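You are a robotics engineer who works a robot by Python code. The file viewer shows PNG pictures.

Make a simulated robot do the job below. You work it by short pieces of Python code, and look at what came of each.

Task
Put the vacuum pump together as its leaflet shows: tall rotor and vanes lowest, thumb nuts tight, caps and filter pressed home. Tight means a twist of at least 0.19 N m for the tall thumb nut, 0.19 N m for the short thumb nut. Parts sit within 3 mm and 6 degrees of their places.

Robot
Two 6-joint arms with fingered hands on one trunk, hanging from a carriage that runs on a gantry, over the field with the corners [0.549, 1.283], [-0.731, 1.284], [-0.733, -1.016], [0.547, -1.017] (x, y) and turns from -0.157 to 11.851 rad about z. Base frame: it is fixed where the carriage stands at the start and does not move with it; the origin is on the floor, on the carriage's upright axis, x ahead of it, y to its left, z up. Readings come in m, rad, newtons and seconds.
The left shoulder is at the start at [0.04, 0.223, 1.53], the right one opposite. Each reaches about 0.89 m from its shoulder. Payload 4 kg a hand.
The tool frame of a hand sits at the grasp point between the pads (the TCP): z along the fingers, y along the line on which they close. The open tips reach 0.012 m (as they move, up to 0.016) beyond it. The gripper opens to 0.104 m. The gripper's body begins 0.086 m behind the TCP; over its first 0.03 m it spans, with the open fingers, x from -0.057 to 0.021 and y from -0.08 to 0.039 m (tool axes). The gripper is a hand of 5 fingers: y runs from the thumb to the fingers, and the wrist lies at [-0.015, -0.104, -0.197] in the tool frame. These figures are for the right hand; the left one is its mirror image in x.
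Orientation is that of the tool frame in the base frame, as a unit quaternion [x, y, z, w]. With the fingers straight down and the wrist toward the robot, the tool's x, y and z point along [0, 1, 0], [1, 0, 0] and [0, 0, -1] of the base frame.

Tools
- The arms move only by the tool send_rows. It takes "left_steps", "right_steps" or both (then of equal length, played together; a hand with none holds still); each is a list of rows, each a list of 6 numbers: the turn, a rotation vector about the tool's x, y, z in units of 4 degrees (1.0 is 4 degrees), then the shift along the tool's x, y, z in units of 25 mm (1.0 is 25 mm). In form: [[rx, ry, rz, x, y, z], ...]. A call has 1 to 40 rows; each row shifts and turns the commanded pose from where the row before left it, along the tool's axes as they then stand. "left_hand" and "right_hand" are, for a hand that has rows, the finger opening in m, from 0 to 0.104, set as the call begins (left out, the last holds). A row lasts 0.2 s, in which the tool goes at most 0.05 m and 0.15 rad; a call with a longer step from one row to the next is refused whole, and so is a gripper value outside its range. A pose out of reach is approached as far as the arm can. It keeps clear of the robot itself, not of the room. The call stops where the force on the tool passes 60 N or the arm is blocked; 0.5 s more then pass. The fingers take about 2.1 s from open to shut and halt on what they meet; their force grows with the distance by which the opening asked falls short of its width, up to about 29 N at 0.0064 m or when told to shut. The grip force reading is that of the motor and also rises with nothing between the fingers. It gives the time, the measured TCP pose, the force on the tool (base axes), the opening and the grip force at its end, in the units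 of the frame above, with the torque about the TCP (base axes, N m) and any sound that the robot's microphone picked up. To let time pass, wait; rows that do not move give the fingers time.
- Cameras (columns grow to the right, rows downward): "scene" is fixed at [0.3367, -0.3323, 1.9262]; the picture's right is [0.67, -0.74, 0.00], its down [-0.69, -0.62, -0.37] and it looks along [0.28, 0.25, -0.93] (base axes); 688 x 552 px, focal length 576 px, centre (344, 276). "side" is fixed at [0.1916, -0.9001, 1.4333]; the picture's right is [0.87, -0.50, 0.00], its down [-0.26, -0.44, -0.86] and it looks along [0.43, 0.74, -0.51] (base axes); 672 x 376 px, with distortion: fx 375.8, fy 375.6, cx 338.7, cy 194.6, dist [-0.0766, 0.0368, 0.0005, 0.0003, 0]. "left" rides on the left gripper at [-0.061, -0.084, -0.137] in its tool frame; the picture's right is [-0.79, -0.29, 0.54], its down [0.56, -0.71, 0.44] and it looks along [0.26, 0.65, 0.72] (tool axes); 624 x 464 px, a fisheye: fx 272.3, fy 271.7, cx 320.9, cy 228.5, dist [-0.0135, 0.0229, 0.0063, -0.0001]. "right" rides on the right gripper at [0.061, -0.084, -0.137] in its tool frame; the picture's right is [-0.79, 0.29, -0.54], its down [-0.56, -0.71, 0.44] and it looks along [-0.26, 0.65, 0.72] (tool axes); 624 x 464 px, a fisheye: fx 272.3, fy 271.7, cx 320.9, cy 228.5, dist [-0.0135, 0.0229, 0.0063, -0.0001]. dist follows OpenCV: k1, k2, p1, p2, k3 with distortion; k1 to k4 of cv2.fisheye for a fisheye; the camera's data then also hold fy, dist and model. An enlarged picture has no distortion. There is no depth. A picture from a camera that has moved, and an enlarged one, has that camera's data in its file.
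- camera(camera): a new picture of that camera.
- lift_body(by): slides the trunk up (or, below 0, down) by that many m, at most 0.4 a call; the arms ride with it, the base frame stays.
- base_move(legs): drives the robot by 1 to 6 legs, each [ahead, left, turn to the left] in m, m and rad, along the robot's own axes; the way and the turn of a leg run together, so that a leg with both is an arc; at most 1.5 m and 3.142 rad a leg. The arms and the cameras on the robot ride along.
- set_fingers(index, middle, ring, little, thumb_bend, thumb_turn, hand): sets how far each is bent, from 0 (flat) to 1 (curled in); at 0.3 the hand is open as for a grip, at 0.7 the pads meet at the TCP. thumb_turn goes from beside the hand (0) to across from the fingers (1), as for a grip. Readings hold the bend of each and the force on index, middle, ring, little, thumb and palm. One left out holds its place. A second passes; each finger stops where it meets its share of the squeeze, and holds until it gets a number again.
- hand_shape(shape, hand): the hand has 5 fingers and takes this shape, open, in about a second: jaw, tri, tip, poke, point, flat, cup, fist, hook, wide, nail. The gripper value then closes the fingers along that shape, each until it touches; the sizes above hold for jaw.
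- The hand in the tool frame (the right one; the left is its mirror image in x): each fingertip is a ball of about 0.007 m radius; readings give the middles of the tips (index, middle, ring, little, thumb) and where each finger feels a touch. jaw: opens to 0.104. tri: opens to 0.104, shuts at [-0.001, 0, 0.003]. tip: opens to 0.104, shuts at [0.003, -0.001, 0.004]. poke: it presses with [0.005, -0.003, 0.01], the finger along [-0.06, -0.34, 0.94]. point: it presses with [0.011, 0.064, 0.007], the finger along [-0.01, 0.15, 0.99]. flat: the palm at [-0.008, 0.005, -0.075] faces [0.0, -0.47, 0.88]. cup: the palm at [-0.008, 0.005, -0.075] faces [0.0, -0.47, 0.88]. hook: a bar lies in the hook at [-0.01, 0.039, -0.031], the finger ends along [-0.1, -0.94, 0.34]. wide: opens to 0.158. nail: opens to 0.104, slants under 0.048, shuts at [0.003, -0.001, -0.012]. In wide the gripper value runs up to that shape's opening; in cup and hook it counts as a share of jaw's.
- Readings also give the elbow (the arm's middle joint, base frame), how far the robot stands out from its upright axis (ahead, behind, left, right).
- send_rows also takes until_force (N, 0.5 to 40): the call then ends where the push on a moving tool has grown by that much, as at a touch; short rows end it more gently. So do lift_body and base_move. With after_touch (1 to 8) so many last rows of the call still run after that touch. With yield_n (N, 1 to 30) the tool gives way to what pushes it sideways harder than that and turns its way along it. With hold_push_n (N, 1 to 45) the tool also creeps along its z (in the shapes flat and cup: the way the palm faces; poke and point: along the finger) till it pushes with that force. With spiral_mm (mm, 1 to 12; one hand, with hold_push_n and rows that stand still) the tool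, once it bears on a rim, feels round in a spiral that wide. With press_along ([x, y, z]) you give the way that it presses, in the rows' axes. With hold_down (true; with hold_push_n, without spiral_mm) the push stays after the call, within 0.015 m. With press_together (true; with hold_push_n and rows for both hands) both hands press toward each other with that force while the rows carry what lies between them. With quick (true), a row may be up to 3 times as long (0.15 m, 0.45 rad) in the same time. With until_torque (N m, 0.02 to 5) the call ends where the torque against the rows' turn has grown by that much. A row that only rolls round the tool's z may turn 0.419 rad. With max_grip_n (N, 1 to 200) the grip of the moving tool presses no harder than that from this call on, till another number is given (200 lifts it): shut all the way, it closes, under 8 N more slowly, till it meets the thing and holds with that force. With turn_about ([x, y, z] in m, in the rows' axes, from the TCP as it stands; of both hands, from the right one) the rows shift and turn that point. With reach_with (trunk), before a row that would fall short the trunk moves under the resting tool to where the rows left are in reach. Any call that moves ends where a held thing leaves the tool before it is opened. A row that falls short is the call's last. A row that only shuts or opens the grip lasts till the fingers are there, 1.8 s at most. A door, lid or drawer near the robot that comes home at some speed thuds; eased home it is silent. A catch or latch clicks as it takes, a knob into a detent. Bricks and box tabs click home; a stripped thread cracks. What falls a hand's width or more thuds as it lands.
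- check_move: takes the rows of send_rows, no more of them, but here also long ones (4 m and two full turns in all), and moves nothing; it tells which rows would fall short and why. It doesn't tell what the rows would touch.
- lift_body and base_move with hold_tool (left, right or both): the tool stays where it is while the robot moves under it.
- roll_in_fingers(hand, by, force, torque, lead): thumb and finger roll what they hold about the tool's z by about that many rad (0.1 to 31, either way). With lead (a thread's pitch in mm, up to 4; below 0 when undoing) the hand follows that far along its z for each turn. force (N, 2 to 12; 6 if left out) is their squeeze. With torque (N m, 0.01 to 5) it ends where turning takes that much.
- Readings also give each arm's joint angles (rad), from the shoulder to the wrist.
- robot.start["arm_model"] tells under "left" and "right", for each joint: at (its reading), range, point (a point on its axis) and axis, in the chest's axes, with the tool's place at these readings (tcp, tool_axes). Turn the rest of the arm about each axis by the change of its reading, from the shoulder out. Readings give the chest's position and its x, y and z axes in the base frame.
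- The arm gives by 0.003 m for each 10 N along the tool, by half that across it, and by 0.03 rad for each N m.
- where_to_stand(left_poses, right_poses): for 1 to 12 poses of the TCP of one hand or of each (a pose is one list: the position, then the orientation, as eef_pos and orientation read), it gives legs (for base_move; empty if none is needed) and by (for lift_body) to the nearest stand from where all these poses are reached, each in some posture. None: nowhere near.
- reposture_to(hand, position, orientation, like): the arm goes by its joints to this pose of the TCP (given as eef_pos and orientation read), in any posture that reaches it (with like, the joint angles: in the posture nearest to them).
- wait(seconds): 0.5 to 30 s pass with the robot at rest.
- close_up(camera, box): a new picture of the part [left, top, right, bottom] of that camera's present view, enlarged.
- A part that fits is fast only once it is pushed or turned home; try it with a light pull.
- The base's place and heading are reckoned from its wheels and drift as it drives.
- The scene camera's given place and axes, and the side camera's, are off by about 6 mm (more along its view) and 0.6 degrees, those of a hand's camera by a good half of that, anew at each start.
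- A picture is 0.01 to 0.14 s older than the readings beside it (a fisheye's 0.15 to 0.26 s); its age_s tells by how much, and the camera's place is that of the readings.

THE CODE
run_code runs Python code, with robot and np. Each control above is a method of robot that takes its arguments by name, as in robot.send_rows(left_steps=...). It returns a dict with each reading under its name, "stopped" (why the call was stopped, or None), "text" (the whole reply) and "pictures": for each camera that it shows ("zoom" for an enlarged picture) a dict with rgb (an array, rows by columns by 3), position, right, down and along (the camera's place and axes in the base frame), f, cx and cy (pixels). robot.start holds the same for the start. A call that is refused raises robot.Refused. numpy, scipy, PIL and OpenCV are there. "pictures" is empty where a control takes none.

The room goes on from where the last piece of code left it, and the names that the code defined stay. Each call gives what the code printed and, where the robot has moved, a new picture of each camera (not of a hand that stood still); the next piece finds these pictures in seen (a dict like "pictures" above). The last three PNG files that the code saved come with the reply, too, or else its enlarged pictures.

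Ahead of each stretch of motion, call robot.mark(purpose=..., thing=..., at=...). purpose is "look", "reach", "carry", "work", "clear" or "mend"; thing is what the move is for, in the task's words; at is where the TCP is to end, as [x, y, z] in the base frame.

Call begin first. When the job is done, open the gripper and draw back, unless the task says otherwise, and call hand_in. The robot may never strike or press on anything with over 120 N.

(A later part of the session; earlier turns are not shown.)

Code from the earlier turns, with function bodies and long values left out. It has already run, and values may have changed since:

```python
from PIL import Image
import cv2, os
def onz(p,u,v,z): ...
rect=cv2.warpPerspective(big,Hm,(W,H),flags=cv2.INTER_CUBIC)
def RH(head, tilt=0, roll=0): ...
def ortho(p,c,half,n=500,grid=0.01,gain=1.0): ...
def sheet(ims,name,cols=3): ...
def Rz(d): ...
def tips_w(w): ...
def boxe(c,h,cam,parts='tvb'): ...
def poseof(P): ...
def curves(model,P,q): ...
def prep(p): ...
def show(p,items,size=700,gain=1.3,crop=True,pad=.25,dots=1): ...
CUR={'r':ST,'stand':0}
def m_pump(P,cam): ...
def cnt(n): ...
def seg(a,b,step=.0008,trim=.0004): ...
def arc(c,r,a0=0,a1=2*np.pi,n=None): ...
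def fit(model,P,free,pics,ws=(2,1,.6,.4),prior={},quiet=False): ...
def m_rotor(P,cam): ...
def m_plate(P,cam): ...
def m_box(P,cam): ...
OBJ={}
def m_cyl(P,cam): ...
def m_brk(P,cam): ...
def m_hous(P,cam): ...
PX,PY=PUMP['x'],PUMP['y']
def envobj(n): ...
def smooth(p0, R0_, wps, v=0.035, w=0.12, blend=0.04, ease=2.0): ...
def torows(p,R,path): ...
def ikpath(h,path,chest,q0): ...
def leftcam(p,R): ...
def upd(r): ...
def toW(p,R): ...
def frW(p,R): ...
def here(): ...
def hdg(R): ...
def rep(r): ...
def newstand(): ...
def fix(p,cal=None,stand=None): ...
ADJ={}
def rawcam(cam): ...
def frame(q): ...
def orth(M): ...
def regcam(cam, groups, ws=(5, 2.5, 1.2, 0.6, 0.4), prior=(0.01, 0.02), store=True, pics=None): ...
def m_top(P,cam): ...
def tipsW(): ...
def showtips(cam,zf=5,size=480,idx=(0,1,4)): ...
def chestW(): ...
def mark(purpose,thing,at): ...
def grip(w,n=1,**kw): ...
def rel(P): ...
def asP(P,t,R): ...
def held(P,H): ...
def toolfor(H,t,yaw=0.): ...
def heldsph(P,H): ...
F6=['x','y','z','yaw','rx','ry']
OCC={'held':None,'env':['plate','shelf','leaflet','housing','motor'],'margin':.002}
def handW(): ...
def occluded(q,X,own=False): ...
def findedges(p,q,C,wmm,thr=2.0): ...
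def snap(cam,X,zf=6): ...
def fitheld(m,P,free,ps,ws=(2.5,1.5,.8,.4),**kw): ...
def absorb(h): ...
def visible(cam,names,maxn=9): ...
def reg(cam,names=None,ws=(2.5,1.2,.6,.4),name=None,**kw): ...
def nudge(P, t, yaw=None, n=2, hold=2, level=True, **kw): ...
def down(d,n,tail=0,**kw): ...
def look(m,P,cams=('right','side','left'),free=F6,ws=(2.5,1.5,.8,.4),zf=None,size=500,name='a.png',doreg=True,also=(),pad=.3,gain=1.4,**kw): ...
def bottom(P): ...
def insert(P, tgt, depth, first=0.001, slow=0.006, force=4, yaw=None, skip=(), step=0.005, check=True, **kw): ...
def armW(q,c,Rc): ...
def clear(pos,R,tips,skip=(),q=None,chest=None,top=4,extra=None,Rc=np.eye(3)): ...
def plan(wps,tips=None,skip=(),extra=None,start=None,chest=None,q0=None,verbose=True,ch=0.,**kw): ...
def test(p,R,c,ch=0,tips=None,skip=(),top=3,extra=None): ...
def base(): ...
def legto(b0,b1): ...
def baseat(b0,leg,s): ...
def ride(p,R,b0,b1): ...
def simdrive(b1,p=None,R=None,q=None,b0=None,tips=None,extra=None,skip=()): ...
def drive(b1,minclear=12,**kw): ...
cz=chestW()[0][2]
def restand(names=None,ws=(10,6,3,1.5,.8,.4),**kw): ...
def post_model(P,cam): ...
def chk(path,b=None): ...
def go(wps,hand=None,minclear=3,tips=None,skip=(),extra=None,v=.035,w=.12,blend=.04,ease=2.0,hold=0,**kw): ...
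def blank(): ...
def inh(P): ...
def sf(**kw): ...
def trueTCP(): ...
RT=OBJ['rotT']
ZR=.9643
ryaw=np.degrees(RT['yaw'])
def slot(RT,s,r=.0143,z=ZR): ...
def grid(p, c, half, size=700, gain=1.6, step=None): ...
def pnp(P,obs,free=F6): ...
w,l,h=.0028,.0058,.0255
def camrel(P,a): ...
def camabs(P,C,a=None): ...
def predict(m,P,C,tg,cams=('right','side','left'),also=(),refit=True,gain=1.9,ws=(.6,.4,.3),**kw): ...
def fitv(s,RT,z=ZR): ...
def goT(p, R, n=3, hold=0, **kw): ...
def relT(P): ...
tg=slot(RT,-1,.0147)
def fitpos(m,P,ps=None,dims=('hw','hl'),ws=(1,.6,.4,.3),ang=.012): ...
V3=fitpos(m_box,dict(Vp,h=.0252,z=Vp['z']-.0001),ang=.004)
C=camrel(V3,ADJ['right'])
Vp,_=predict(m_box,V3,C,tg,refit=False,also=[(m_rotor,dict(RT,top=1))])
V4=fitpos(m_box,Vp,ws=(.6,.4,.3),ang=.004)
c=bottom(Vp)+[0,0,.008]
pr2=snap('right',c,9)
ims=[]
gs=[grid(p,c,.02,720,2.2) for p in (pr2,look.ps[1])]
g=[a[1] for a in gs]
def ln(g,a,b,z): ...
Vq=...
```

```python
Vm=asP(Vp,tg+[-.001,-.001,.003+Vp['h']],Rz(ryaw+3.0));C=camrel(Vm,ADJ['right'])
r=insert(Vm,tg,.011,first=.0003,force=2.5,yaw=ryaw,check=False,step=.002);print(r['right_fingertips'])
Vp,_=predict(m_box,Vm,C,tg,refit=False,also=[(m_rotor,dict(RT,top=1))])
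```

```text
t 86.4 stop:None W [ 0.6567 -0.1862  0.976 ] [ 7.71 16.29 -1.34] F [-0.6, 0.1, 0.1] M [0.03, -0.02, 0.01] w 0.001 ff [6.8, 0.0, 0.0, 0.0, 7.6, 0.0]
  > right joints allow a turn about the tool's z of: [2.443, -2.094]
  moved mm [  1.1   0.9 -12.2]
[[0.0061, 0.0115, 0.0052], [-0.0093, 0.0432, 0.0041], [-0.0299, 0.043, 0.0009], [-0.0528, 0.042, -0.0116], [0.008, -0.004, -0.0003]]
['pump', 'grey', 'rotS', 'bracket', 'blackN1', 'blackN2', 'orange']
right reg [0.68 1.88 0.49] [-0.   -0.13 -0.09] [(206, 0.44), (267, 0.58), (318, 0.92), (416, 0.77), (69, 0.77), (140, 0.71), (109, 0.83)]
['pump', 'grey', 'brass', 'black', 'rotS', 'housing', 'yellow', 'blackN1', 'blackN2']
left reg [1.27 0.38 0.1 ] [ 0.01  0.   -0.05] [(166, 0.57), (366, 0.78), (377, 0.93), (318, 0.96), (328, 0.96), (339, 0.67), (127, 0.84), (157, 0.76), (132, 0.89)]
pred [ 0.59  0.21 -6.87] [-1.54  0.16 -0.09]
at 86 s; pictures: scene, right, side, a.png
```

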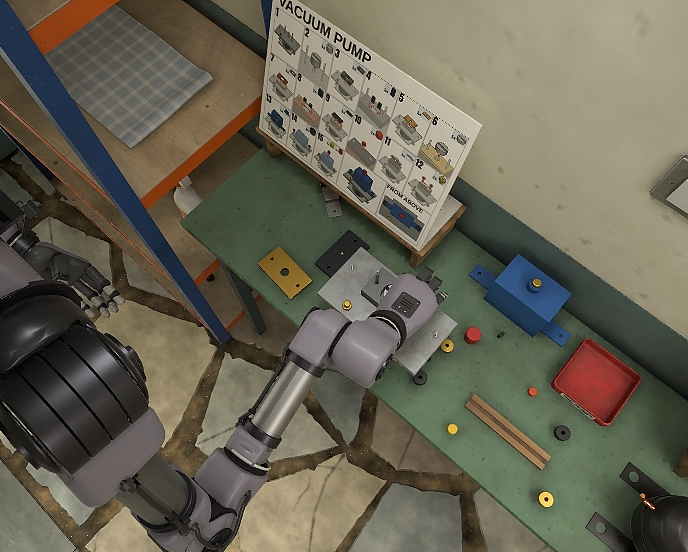

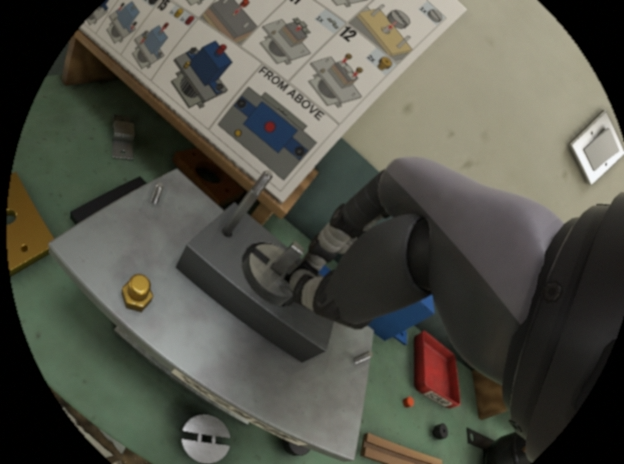

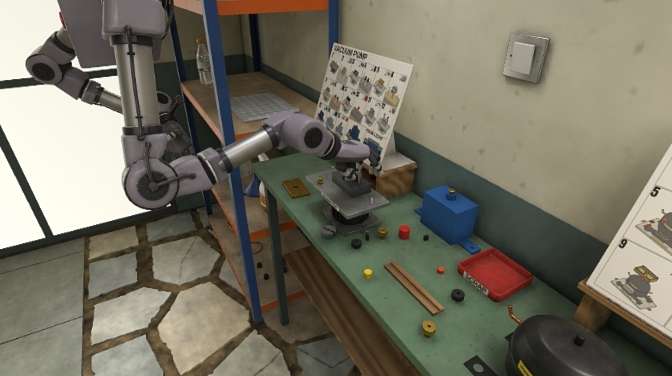

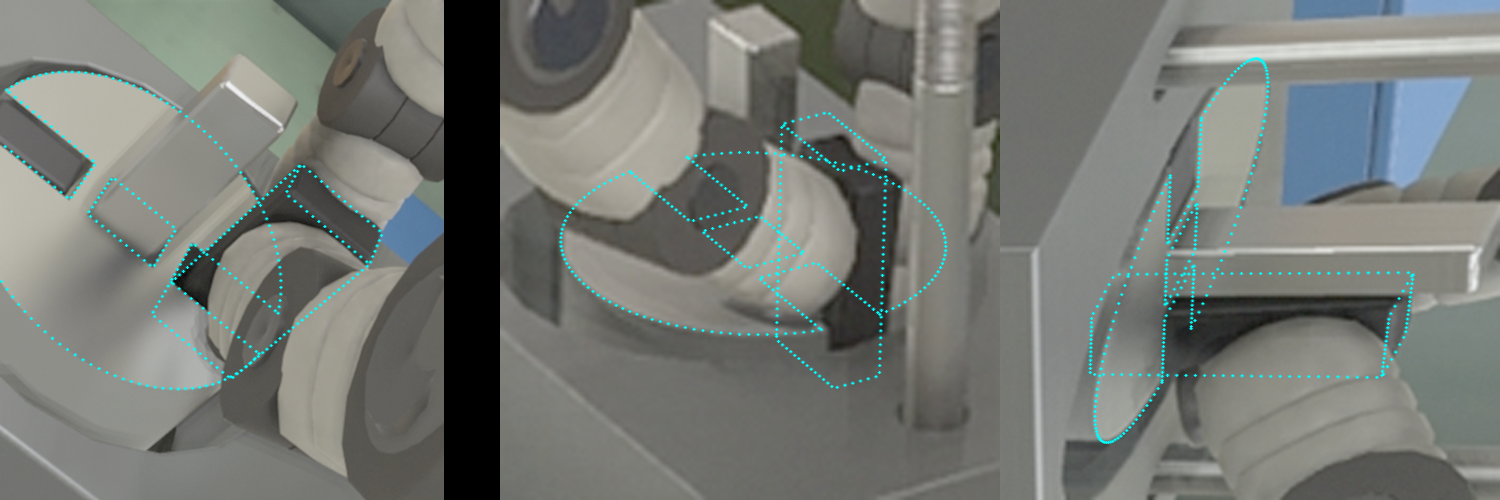

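```python
mark('clear','second tall vane',here()[0]+[-.003,0,.06])
r=sf(index=.58)
ps=[snap('right',tg+[0,0,.005],6),snap('side',tg+[0,0,.005],6),snap('left',tg+[0,0,.005],12)]
sheet([grid(p,tg+[0,0,.005],.03,500,1.8)[0] for p in ps],'a.png')
OCC['held']=None
P=OBJ['brass'];print(P)
for b in([.21,.13,0],[.2,.2,5],[.19,.2,12],[.18,.17,18],[.2,.26,0]):
    for rl in(0,6):
        p=np.array([P['x'],P['y'],.851]);R=RH(-6,0,rl);t=test(p,R,[b[0],b[1],cz],b[2],tips_w(.075),('brass','table'))
        t2=test(np.array([PX,PY,1.04]),RH(0,0,rl),[b[0],b[1],cz],b[2],tips_w(.075),())
        t3=test(np.array([.567,-.203,.853]),RH(21,12,0),[b[0],b[1],cz],b[2],tips_w(.06),('rotS','table'))
        print(b,rl,t,'\n     ',t2 and t2[1:],t3)
```

```text
t 87.7 stop:None W [ 0.6567 -0.1864  0.9762] [ 7.87 16.29 -1.37] F [0.6, 0.2, 0.2] M [-0.01, 0.03, 0.02] w 0.0122 ff [0.1, 0.1, 0.0, 0.1, 0.8, 0.0]
  tips [[0.007, 0.0218, 0.0052], [-0.0093, 0.0432, 0.0041], [-0.0299, 0.043, 0.0009], [-0.0528, 0.042, -0.0116], [0.0119, -0.0053, 0.0014]] [0.57, 0.42, 0.42, 0.43, 0.68, 0.94] [None, None, None, None, [0.0113, -0.0015, 0.0052]]
{'x': 0.5918396278039709, 'y': 0.0566020110477205, 'z': 0.8472833569250652, 'yaw': -0.10570163202167612, 'hw': 0.028843832793504956, 'hl': 0.051991363907147925, 'h': 0.009744379353482421, 'a': 0.04011371530092251, 'rh': 0.0035889795351870973, 'rb': 0.009055471694313623, 'eb': 2.8103157907242466e-05}
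[0.21, 0.13, 0] 0 None 
      (array([ 0.01,  0.12,  2.19,  0.1 , -1.54,  0.07]), 0.33) ([(-15.0, 'plate', 'palm'), (3.8, 'foot', 'm'), (4.8, 'motor', 'm')], array([-0.46,  0.43,  1.88,  0.72, -0.57, -0.44]), 0.64)
[0.21, 0.13, 0] 6 None 
      (array([-0.02,  0.24,  2.2 ,  0.27, -1.51,  0.2 ]), 0.32) ([(-15.0, 'plate', 'palm'), (3.8, 'foot', 'm'), (4.8, 'motor', 'm')], array([-0.46,  0.43,  1.88,  0.72, -0.57, -0.44]), 0.64)
[0.2, 0.2, 5] 0 ([(6.8, 'black', 'r'), (44.9, 'plate', 'palm'), (66.3, 'sL', 'l')], array([-0.3 , -0.37,  1.77, -0.45, -0.81,  0.16]), 0.03) 
      (array([-0.23,  0.74,  2.19,  0.43, -1.24,  0.52]), 0.32) ([(-15.0, 'plate', 'palm'), (3.8, 'foot', 'm'), (4.8, 'motor', 'm')], array([-0.58,  0.72,  1.78,  0.96, -0.32, -0.38]), 0.57)
[0.2, 0.2, 5] 6 ([(5.7, 'black', 'r'), (36.5, 'plate', 'palm'), (63.7, 'sL', 'l')], array([-0.31, -0.32,  1.81, -0.29, -0.83,  0.15]), 0.08) 
      (array([-0.3 ,  0.89,  2.18,  0.57, -1.08,  0.64]), 0.34) ([(-15.0, 'plate', 'palm'), (3.8, 'foot', 'm'), (4.8, 'motor', 'm')], array([-0.58,  0.72,  1.78,  0.96, -0.32, -0.38]), 0.57)
[0.19, 0.2, 12] 0 ([(6.8, 'black', 'r'), (44.9, 'plate', 'palm'), (66.3, 'sL', 'l')], array([-0.34, -0.26,  1.81, -0.45, -0.84,  0.34]), 0.14) 
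      None ([(-15.0, 'plate', 'palm'), (3.8, 'foot', 'm'), (4.8, 'motor', 'm')], array([-0.74,  0.78,  1.75,  0.71, -0.11, -0.02]), 0.41)
[0.19, 0.2, 12] 6 ([(5.7, 'black', 'r'), (36.5, 'plate', 'palm'), (63.7, 'sL', 'l')], array([-0.36, -0.21,  1.85, -0.29, -0.84,  0.33]), 0.19) 
      None ([(-15.0, 'plate', 'palm'), (3.8, 'foot', 'm'), (4.8, 'motor', 'm')], array([-0.74,  0.78,  1.75,  0.71, -0.11, -0.02]), 0.41)
[0.18, 0.17, 18] 0 ([(6.8, 'black', 'r'), (44.9, 'plate', 'palm'), (66.3, 'sL', 'l')], array([-0.35, -0.26,  1.8 , -0.53, -0.85,  0.48]), 0.14) 
      None None
[0.18, 0.17, 18] 6 ([(5.7, 'black', 'r'), (36.5, 'plate', 'palm'), (63.7, 'sL', 'l')], array([-0.37, -0.21,  1.84, -0.38, -0.83,  0.48]), 0.2) 
      None None
[0.2, 0.26, 0] 0 ([(6.8, 'black', 'r'), (44.9, 'plate', 'palm'), (66.3, 'sL', 'l')], array([-0.26, -0.26,  1.78, -0.29, -0.87,  0.07]), 0.15) 
      (array([-0.11,  0.76,  2.06,  0.57, -1.2 ,  0.36]), 0.45) ([(-15.0, 'plate', 'palm'), (3.8, 'foot', 'm'), (4.8, 'motor', 'm')], array([-0.42,  0.8 ,  1.64,  1.37, -0.43, -0.76]), 0.73)
[0.2, 0.26, 0] 6 ([(5.7, 'black', 'r'), (36.5, 'plate', 'palm'), (63.7, 'sL', 'l')], array([-0.27, -0.19,  1.82, -0.12, -0.89,  0.07]), 0.21) 
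      (array([-0.15,  0.87,  2.04,  0.72, -1.09,  0.41]), 0.48) ([(-15.0, 'plate', 'palm'), (3.8, 'foot', 'm'), (4.8, 'motor', 'm')], array([-0.42,  0.8 ,  1.64,  1.37, -0.43, -0.76]), 0.73)
at 88 s; pictures: scene, right, side, a.png
```

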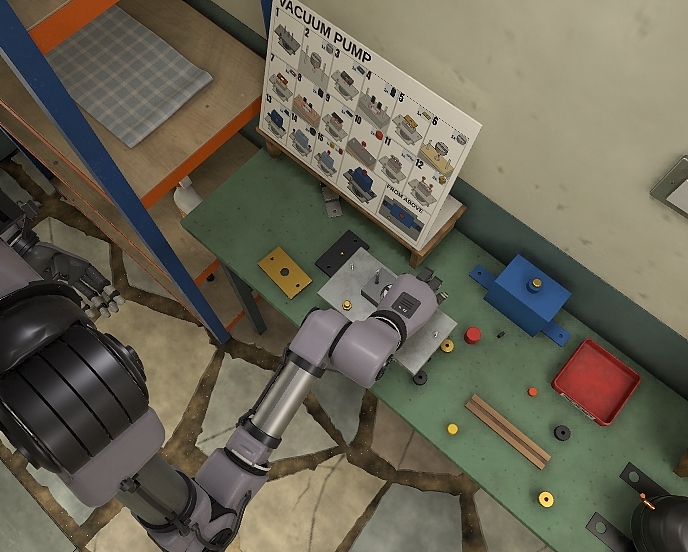

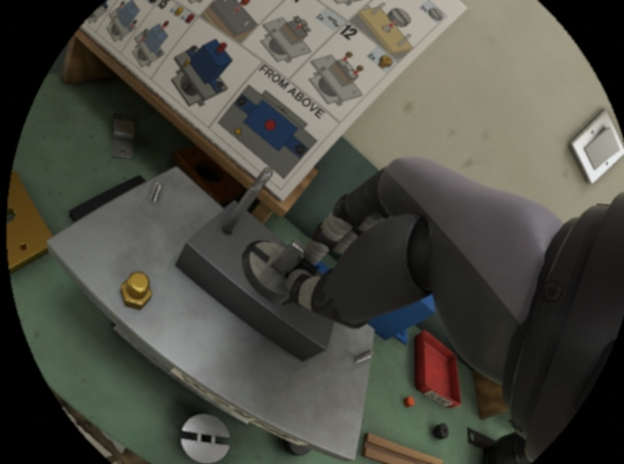

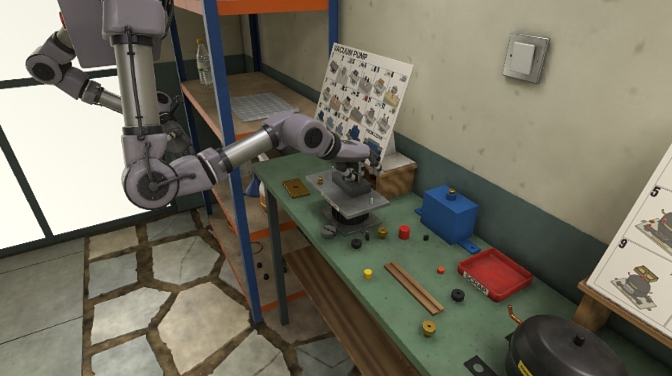

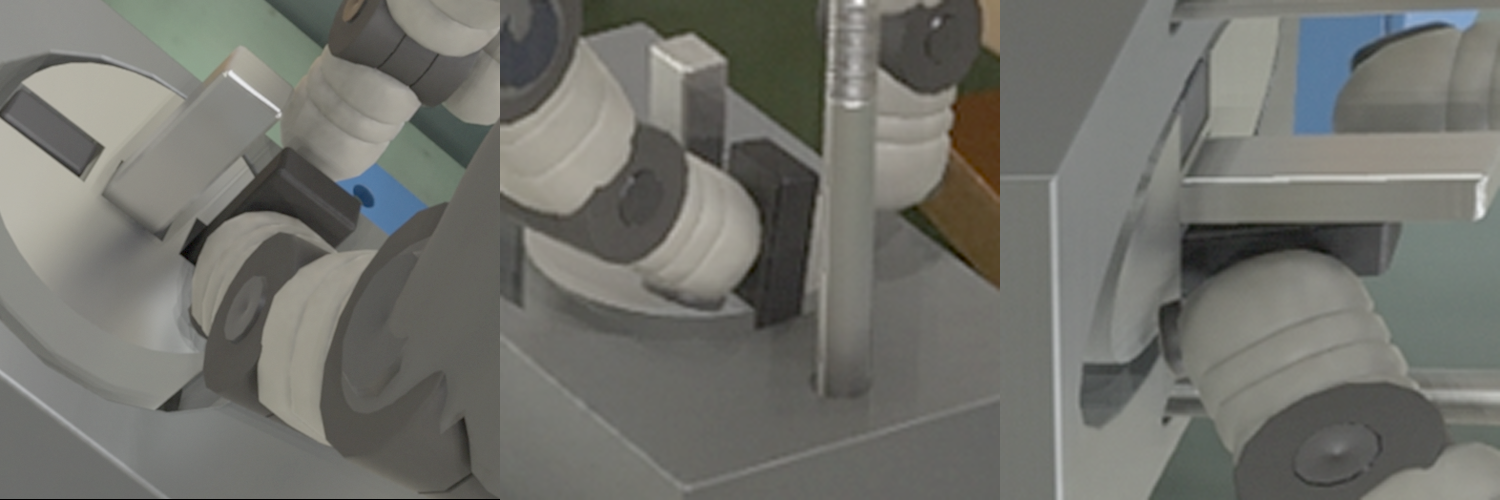

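```python
p0,R0n=here();path=[(p0+d,R0n) for d in([-.002,0,.0005],[-.004,0,.001],[-.0045,0,.002],[-.005,0,.008],[-.005,0,.022],[-.005,0,.042],[-.005,0,.058],[-.005,0,.065])]
r=upd(robot.send_rows(right_steps=torows(p0,R0n,path)));rep(r);print(r['right_fingertips'])
ps=[snap('right',tg+[0,0.01,.005],6),snap('side',tg+[0,0,.005],6),snap('left',tg+[0,0,.005],12)]
sheet([grid(p,tg+[0,0.01,.005],.03,500,1.8)[0] for p in ps],'a.png')
```

```text
t 89.6 stop:None W [ 0.6517 -0.186   1.0432] [ 7.72 16.36 -1.43] F [0.6, -0.4, 0.3] M [-0.03, 0.03, -0.01] w 0.0128 ff [0.0, 0.0, 0.0, 0.0, 0.0, 0.0]
  > right joints allow a turn about the tool's z of: [1.047, -1.92]
[[0.0082, 0.0236, 0.0056], [-0.0093, 0.0432, 0.0041], [-0.0299, 0.043, 0.0009], [-0.0528, 0.042, -0.0116], [0.007, -0.004, -0.0001]]
at 90 s; pictures: scene, right, side, a.png
```

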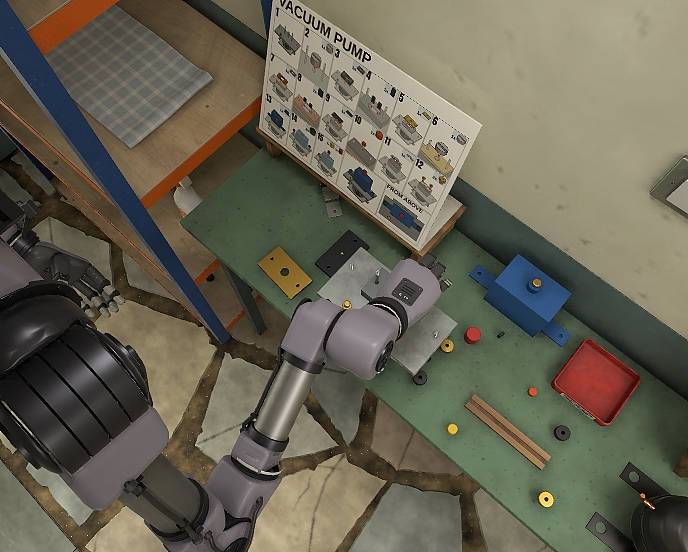

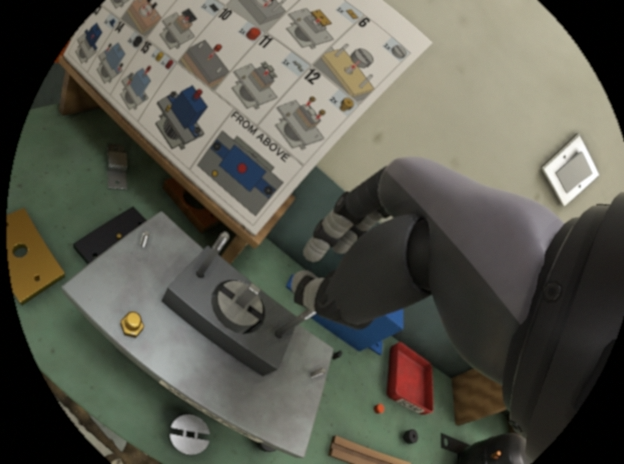

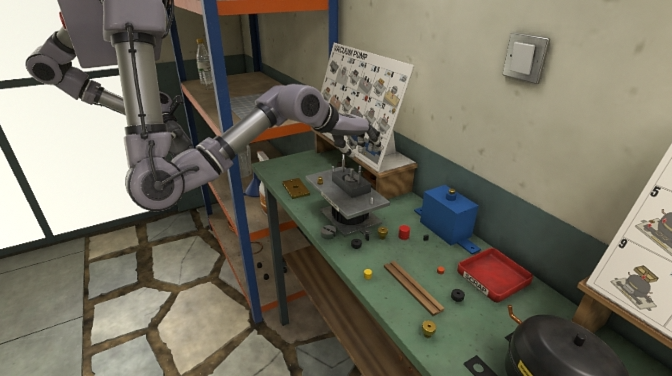

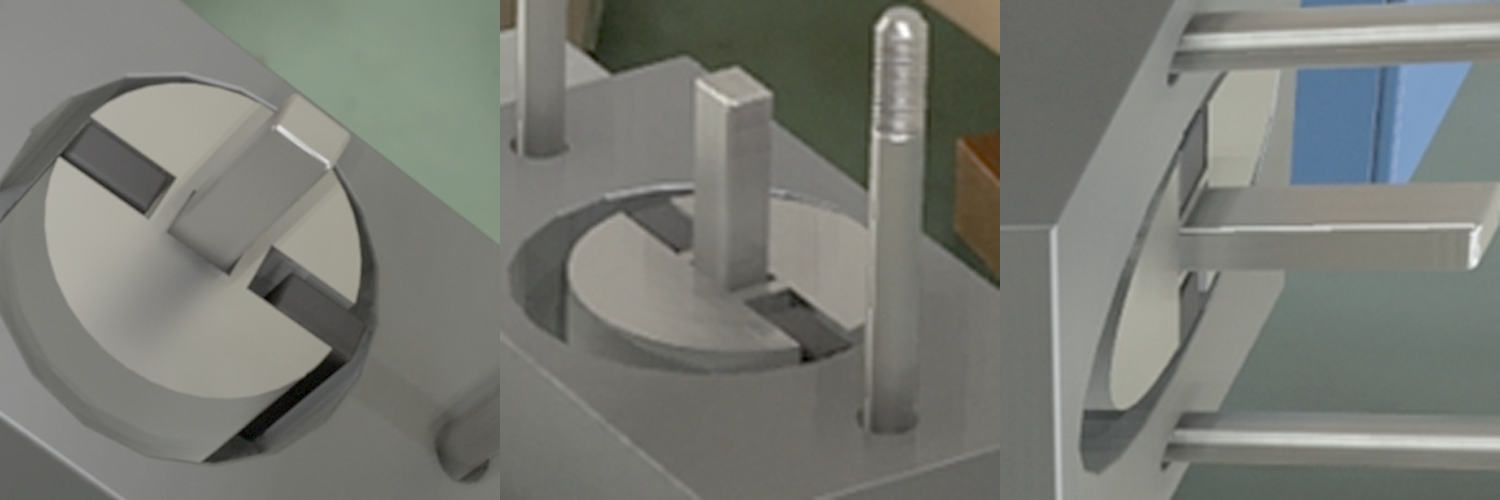

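```python
reg('right');reg('left')
pr2=snap('right',slot(RT,-1,.005),7);ps2=snap('side',tg,6)
RT2=fit(m_rotor,dict(RT,top=1),['x','y','z','yaw'],[pr2,ps2],(.8,.5,.3))
c=np.array([RT['x'],RT['y'],.9640])
sheet([ortho(fix(pr2),c,.03,750,.005,1.8),ortho(fix(ps2),c,.03,750,.005,1.8)],'a.png',2)
Image.fromarray(cv2.resize(rect[130:410,1060:1400],None,fx=3,fy=3,interpolation=cv2.INTER_CUBIC)).save('b.png')
```

```text
['pump', 'grey', 'brass', 'black', 'rotS', 'housing', 'bracket', 'blackN1', 'blackN2']
right reg [ 0.9 -0.2 -4.3] [ 0.02 -0.06 -0.04] [(241, 0.73), (355, 0.7), (290, 0.87), (169, 0.92), (314, 0.94), (257, 0.87), (424, 0.8), (52, 0.75), (158, 0.7)]
['pump', 'grey', 'brass', 'black', 'rotS', 'housing', 'yellow', 'blackN1', 'blackN2']
left reg [ 1.4   0.45 -0.16] [-0.02  0.01 -0.07] [(217, 0.6), (402, 0.8), (375, 0.95), (318, 0.95), (329, 0.97), (359, 0.68), (127, 0.85), (157, 0.79), (130, 0.88)]
{'x': 662.0, 'y': -163.15, 'z': 964.23, 'yaw': 1.49} [('right', 216, 0.98), ('side', 192, 0.91)]
at 90 s; pictures: a.png, b.png
```

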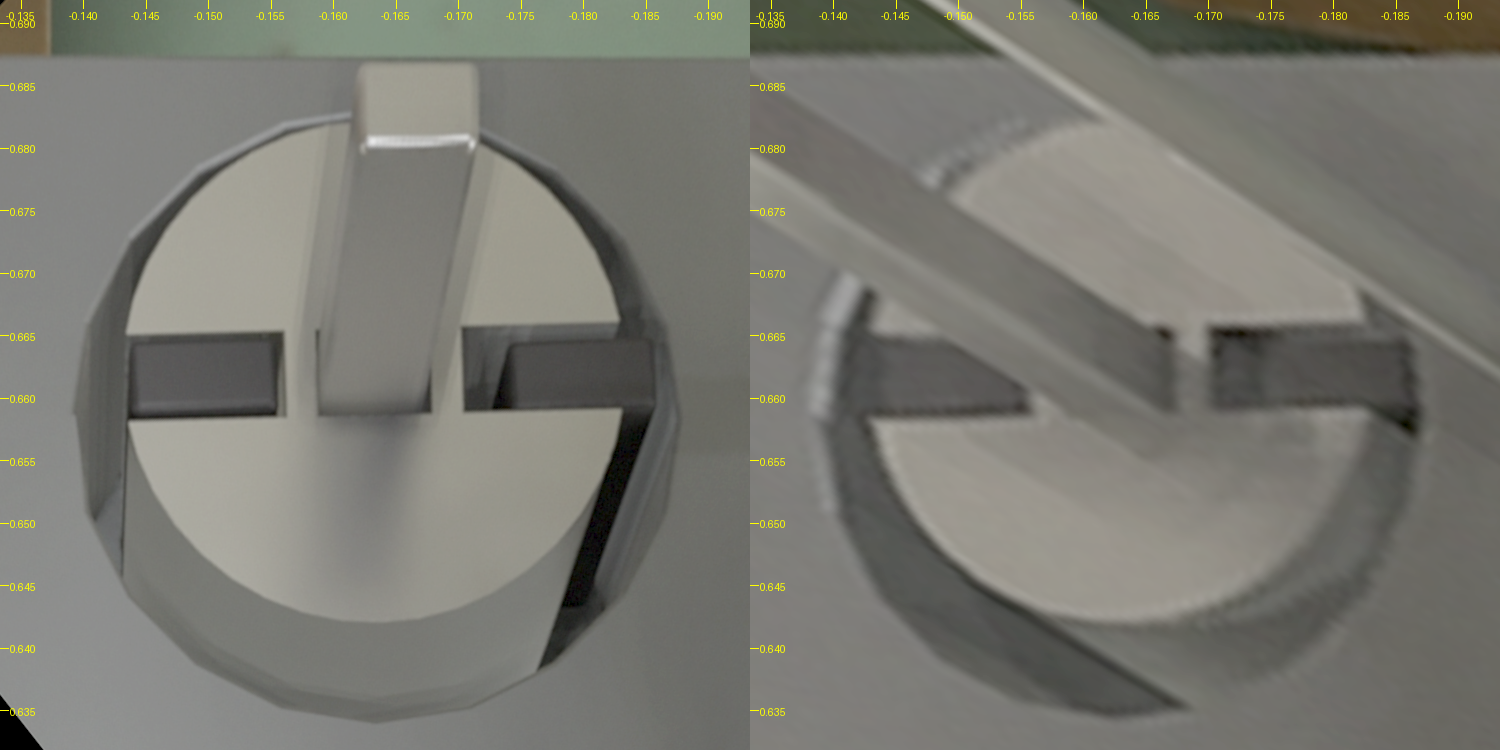

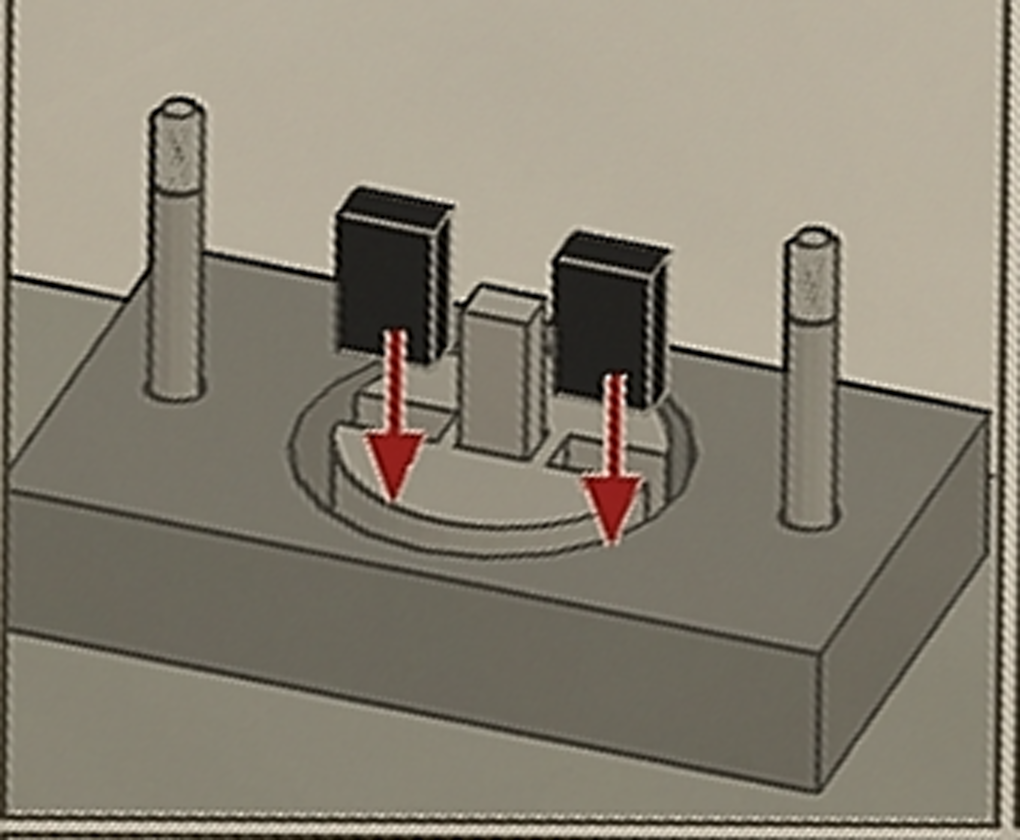

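```python
RT.update(x=RT2['x'],y=RT2['y'],yaw=RT2['yaw']);OBJ['rotT']=RT
tp=np.array([.6620,-.1828,.9640+.007])
mark('mend','second tall vane',tp+[-.012,-.007,.003])
r=sf(index=.66,thumb_bend=.42,thumb_turn=.98)
TI=np.array(r['right_fingertips'][0]);Rm=RH(0,8,0);pm=tp-Rm@TI
print(clear(pm,Rm,np.array(r['right_fingertips']),top=6),clear(pm+[0,.007,0],Rm,np.array(r['right_fingertips']),top=6))
r=go([(pm+[0,0,.05],Rm),(pm+[0,0,.006],Rm)],v=.02,hold=2,minclear=2)
reg('right');print((trueTCP()[0]-pm)*1000)
sheet([showtips('side',6,700,(0,)),showtips('right',5,700,(0,))],'a.png',2)
```

```text
t 90.5 stop:None W [ 0.6517 -0.186   1.0427] [ 7.88 16.2  -1.44] F [-0.3, -0.6, -0.2] M [0.0, -0.03, 0.02] w 0.0426 ff [0.1, 0.1, 0.0, 0.0, 0.0, 0.0]
  tips [[0.0071, 0.0138, 0.004], [-0.0093, 0.0432, 0.0041], [-0.0299, 0.043, 0.0009], [-0.0528, 0.042, -0.0116], [0.003, -0.0448, 0.003]] [0.66, 0.42, 0.42, 0.43, 0.43, 0.97] None
[(-0.3, 'stack', 'i'), (8.0, 'shaft', 'i'), (10.5, 'studR', 'i'), (18.5, 'plate', 't'), (29.6, 'motor', 't'), (40.4, 'sR', 'l')] [(-0.3, 'stack', 'i'), (1.1, 'shaft', 'i'), (15.5, 'studR', 'r'), (18.5, 'plate', 't'), (28.7, 'motor', 't'), (38.6, 'studL', 'i')]
6 rows ikerr 0.0000 margins [0.91 0.63 0.26 2.62 0.78 2.84] |j6|>1.08 qend [-0.2   0.23  2.1   0.14 -1.1   0.13] 
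   [(5.7, 'stack', 'i', 0.91), (8.0, 'shaft', 'i', 0.82), (10.5, 'studR', 'i', 0.45), (24.5, 'plate', 't', 0.91), (35.2, 'motor', 't', 0.91), (45.0, 'sR', 'l', 0.91)]
t 92.2 stop:None W [ 0.6477 -0.1889  0.9798] [ 0.15  7.95 -0.17] F [0.3, -0.8, 0.1] M [0.0, 0.03, 0.04] w 0.0429 ff [0.0, 0.0, 0.0, 0.0, 0.0, 0.0]
  > right joints allow a turn about the tool's z of: [2.094, -1.92]
  miss mm [-0.05  1.    0.76] deg [-0.17  0.05  0.13]
['pump', 'grey', 'brass', 'black', 'rotS', 'bracket', 'yellow', 'blackN2', 'brassN2']
right reg [ 0.9   0.58 -1.01] [-0.01 -0.03 -0.07] [(177, 0.55), (256, 0.72), (239, 0.78), (143, 0.91), (321, 0.92), (422, 0.79), (126, 1.0), (157, 0.76), (153, 0.65)]
[1.9298 1.6927 5.9729]
at 92 s; pictures: scene, right, side, a.png
```

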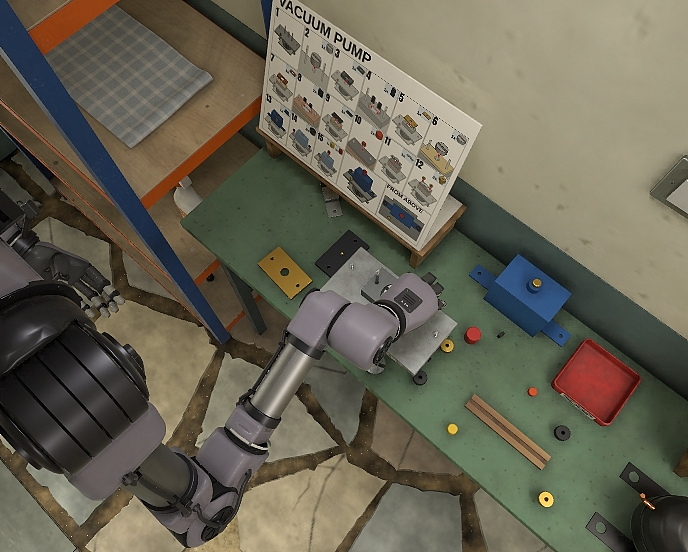

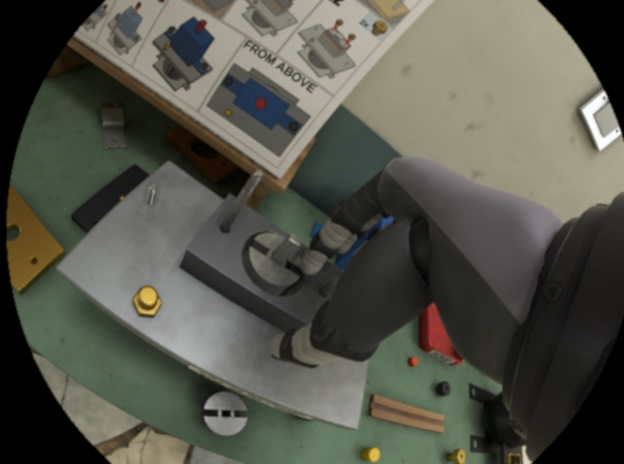

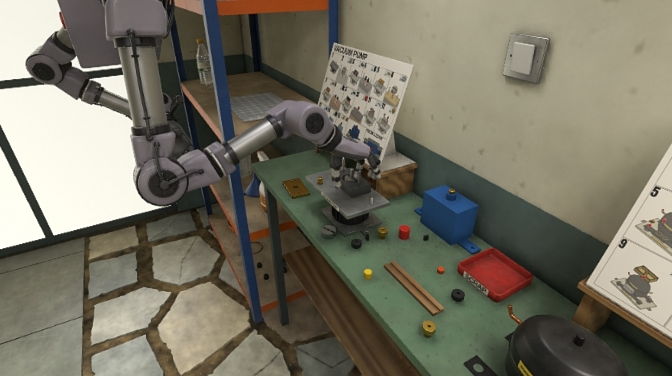

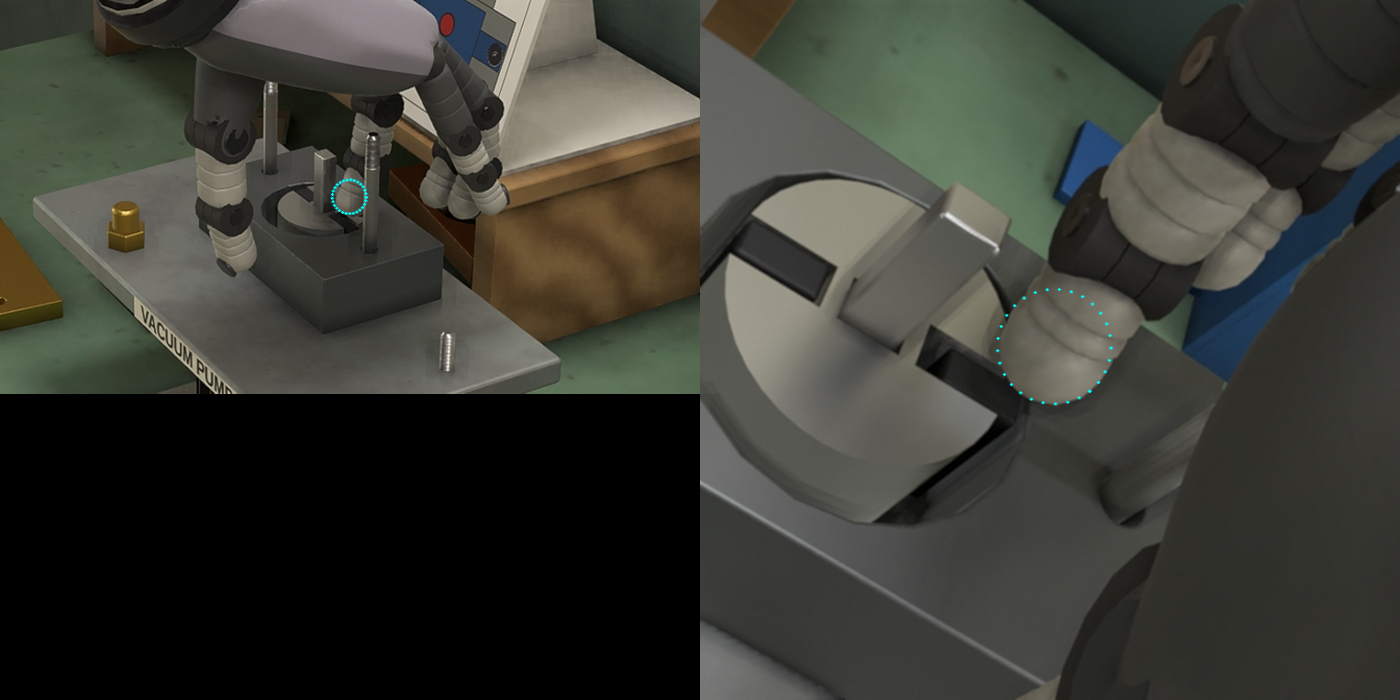

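```python
p0,R0n=here();d0=np.array([-.001,-.0013,0])
r=upd(robot.send_rows(right_steps=torows(p0,R0n,[(p0+d0-[0,0,z],R0n) for z in(.002,.004,.005,.006,.007,.008,.009,.010,.011)]),until_force=2.0));rep(r);print(r['right_fingertips'][0],r.get('right_touch'))
def touchW():
    p,R=here();return [None if t is None else np.round(p+R@np.array(t),4) for t in (CUR['r'].get('right_touch') or [])]
print(tipsW()[0],touchW() if r.get('right_touch') else None)
ps=[snap('right',tg,7),snap('side',tg,6),snap('left',tg+[0,0,.005],12)]
sheet([grid(p,tg+[0,-.003,.003],.02,500,1.9)[0] for p in ps],'a.png')
```

```text
t 93.7 stop:stopped in row 5 (right hand): the force on the tool changed by as much as was asked; the commanded pose now lies on the row's line, as far along as the tool got W [ 0.6485 -0.1915  0.9764] [-0.02  8.03 -0.08] F [-0.5, -0.2, 0.9] M [0.04, 0.01, 0.0] w 0.043 ff [1.3, 0.0, 0.0, 0.0, 0.0, 0.0]
  > right joints allow a turn about the tool's z of: [2.094, -1.92]
  > stopped in row 5 (right hand): the force on the tool changed by as much as was asked; the commanded pose now lies on the row's line, as far along as the tool got
[0.0071, 0.0138, 0.004] [[0.0058, 0.0135, 0.0111], None, None, None, None]
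[ 0.6628 -0.1844  0.9744] [array([ 0.6634, -0.1857,  0.9673]), None, None, None, None]
at 94 s; pictures: scene, right, side, a.png
```

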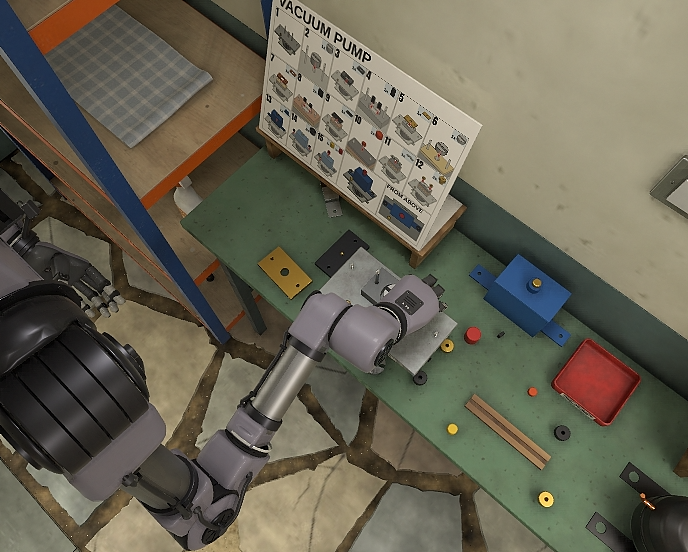

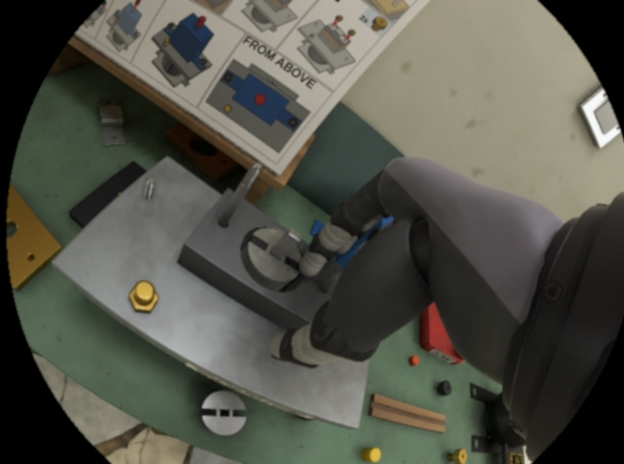

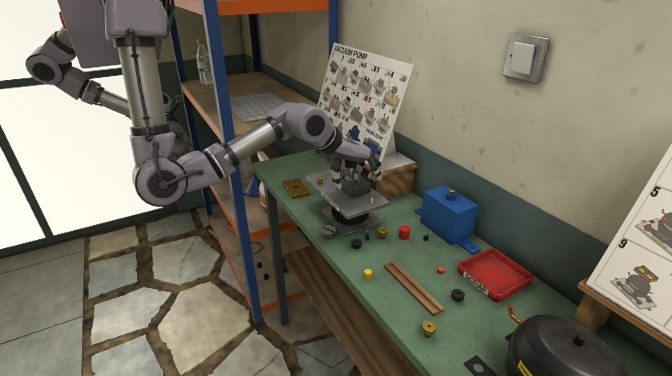

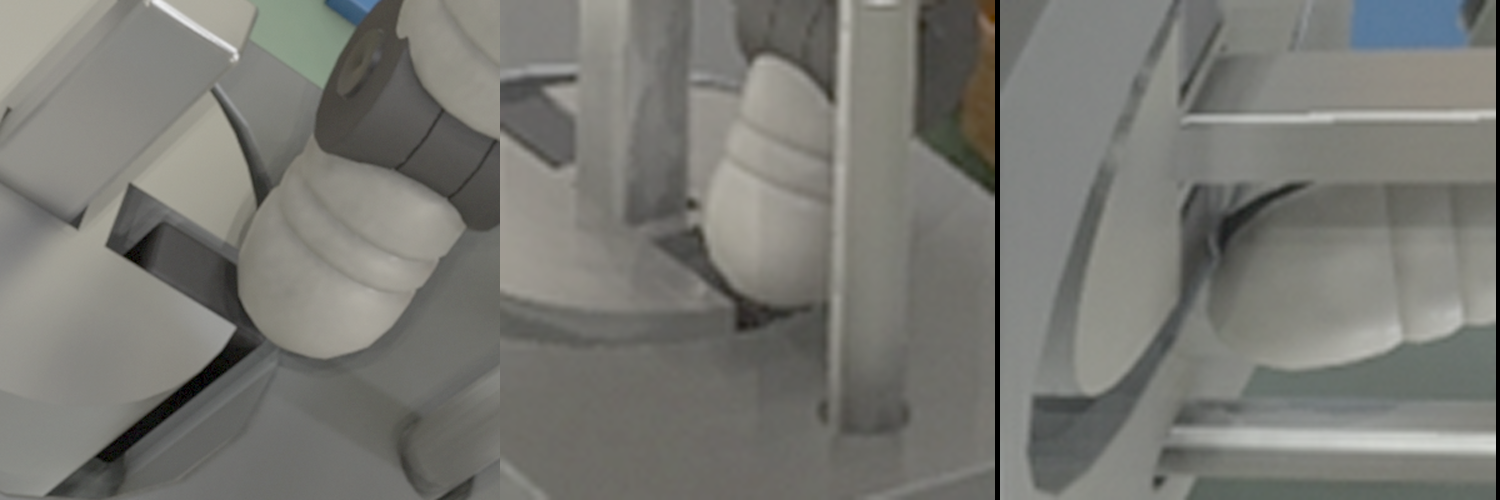

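```python
p0,R0n=here()
r=upd(robot.send_rows(right_steps=[[0.]*6]+torows(p0,R0n,[(p0+[-.0005*min(k,2),.001*k,0],R0n) for k in range(1,8)])+[[0.]*6],hold_push_n=2.5,press_along=[float(a) for a in R0n.T@[0,0,-1]]));rep(r);print(r['right_fingertips'][0],r.get('right_touch'))
print(tipsW()[0],touchW() if r.get('right_touch') else None)
ps=[snap('right',tg,7),snap('side',tg,6),snap('left',tg+[0,0,.005],12)]
sheet([grid(p,tg+[0,-.003,.003],.02,500,1.9)[0] for p in ps],'a.png')
```

```text
t 96.0 stop:None W [ 0.6467 -0.1846  0.9747] [ 0.15  7.95 -0.17] F [-0.3, 0.1, 3.1] M [0.04, -0.01, 0.01] w 0.0448 ff [2.5, 0.0, 0.0, 0.0, 0.0, 0.0]
  > right joints allow a turn about the tool's z of: [2.094, -1.92]
[0.0058, 0.0158, 0.0044] [[0.0107, 0.0146, 0.0105], None, None, None, None]
[ 0.663  -0.1788  0.9725] [array([ 0.6626, -0.1739,  0.9663]), None, None, None, None]
at 96 s; pictures: scene, right, side, a.png
```

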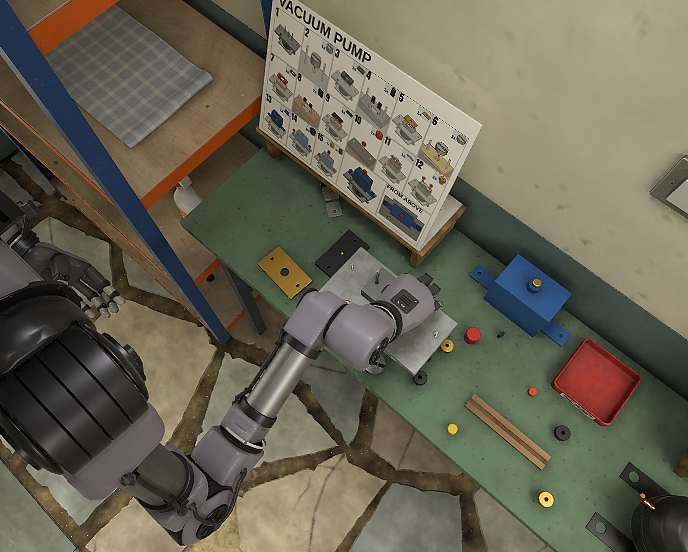

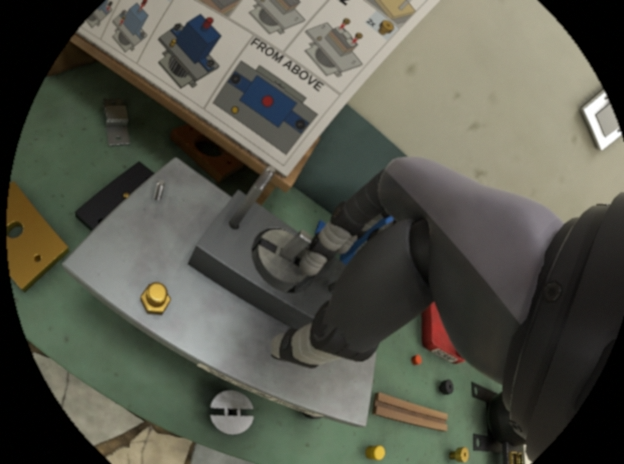

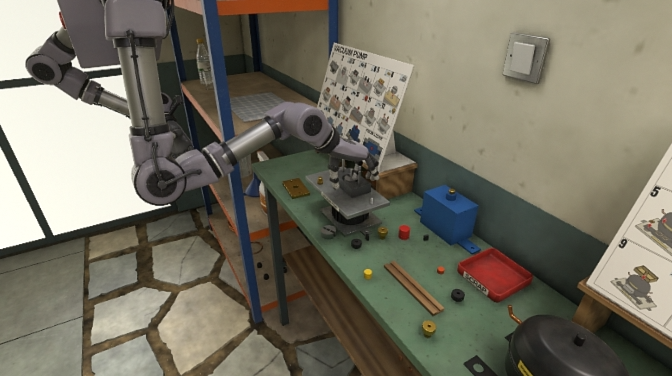

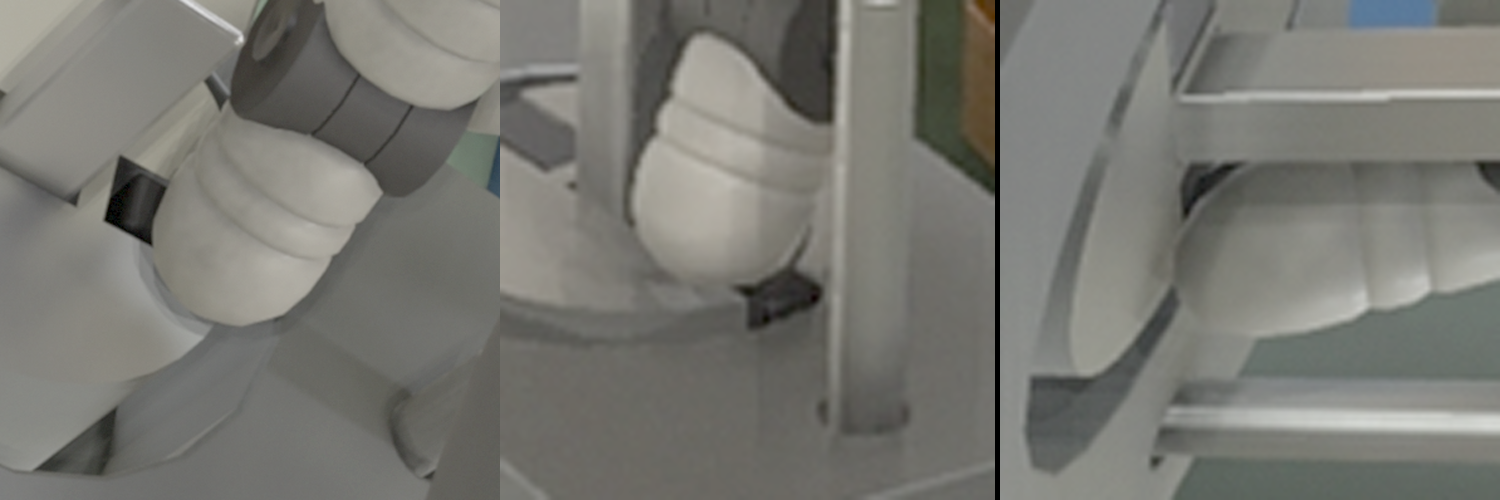

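```python
p0,R0n=here()
r=upd(robot.send_rows(right_steps=torows(p0,R0n,[(p0+[0,0,z],R0n) for z in(.002,.005,.010,.016)])+[[0.]*6]*2));rep(r)
reg('right');pr2=snap('right',slot(RT,-1,.005),7);ps2=snap('side',tg,6)
sheet([ortho(fix(pr2),c,.03,750,.005,1.8),ortho(fix(ps2),c,.03,750,.005,1.8)],'a.png',2)
```

```text
t 97.3 stop:None W [ 0.6473 -0.1841  0.9909] [-0.01  7.95 -0.16] F [0.1, -0.3, 0.4] M [0.0, -0.01, 0.02] w 0.0421 ff [0.0, 0.0, 0.0, 0.1, 0.0, 0.0]
  > right joints allow a turn about the tool's z of: [1.222, -1.92]
['pump', 'grey', 'brass', 'black', 'rotS', 'bracket', 'yellow', 'blackN2', 'brassN2']
right reg [-0.07 -0.13  1.02] [-0.03 -0.07 -0.15] [(178, 0.57), (265, 0.72), (256, 0.84), (175, 0.94), (322, 0.91), (423, 0.77), (126, 0.92), (157, 0.7), (153, 0.68)]
at 97 s; pictures: scene, right, side, a.png
```

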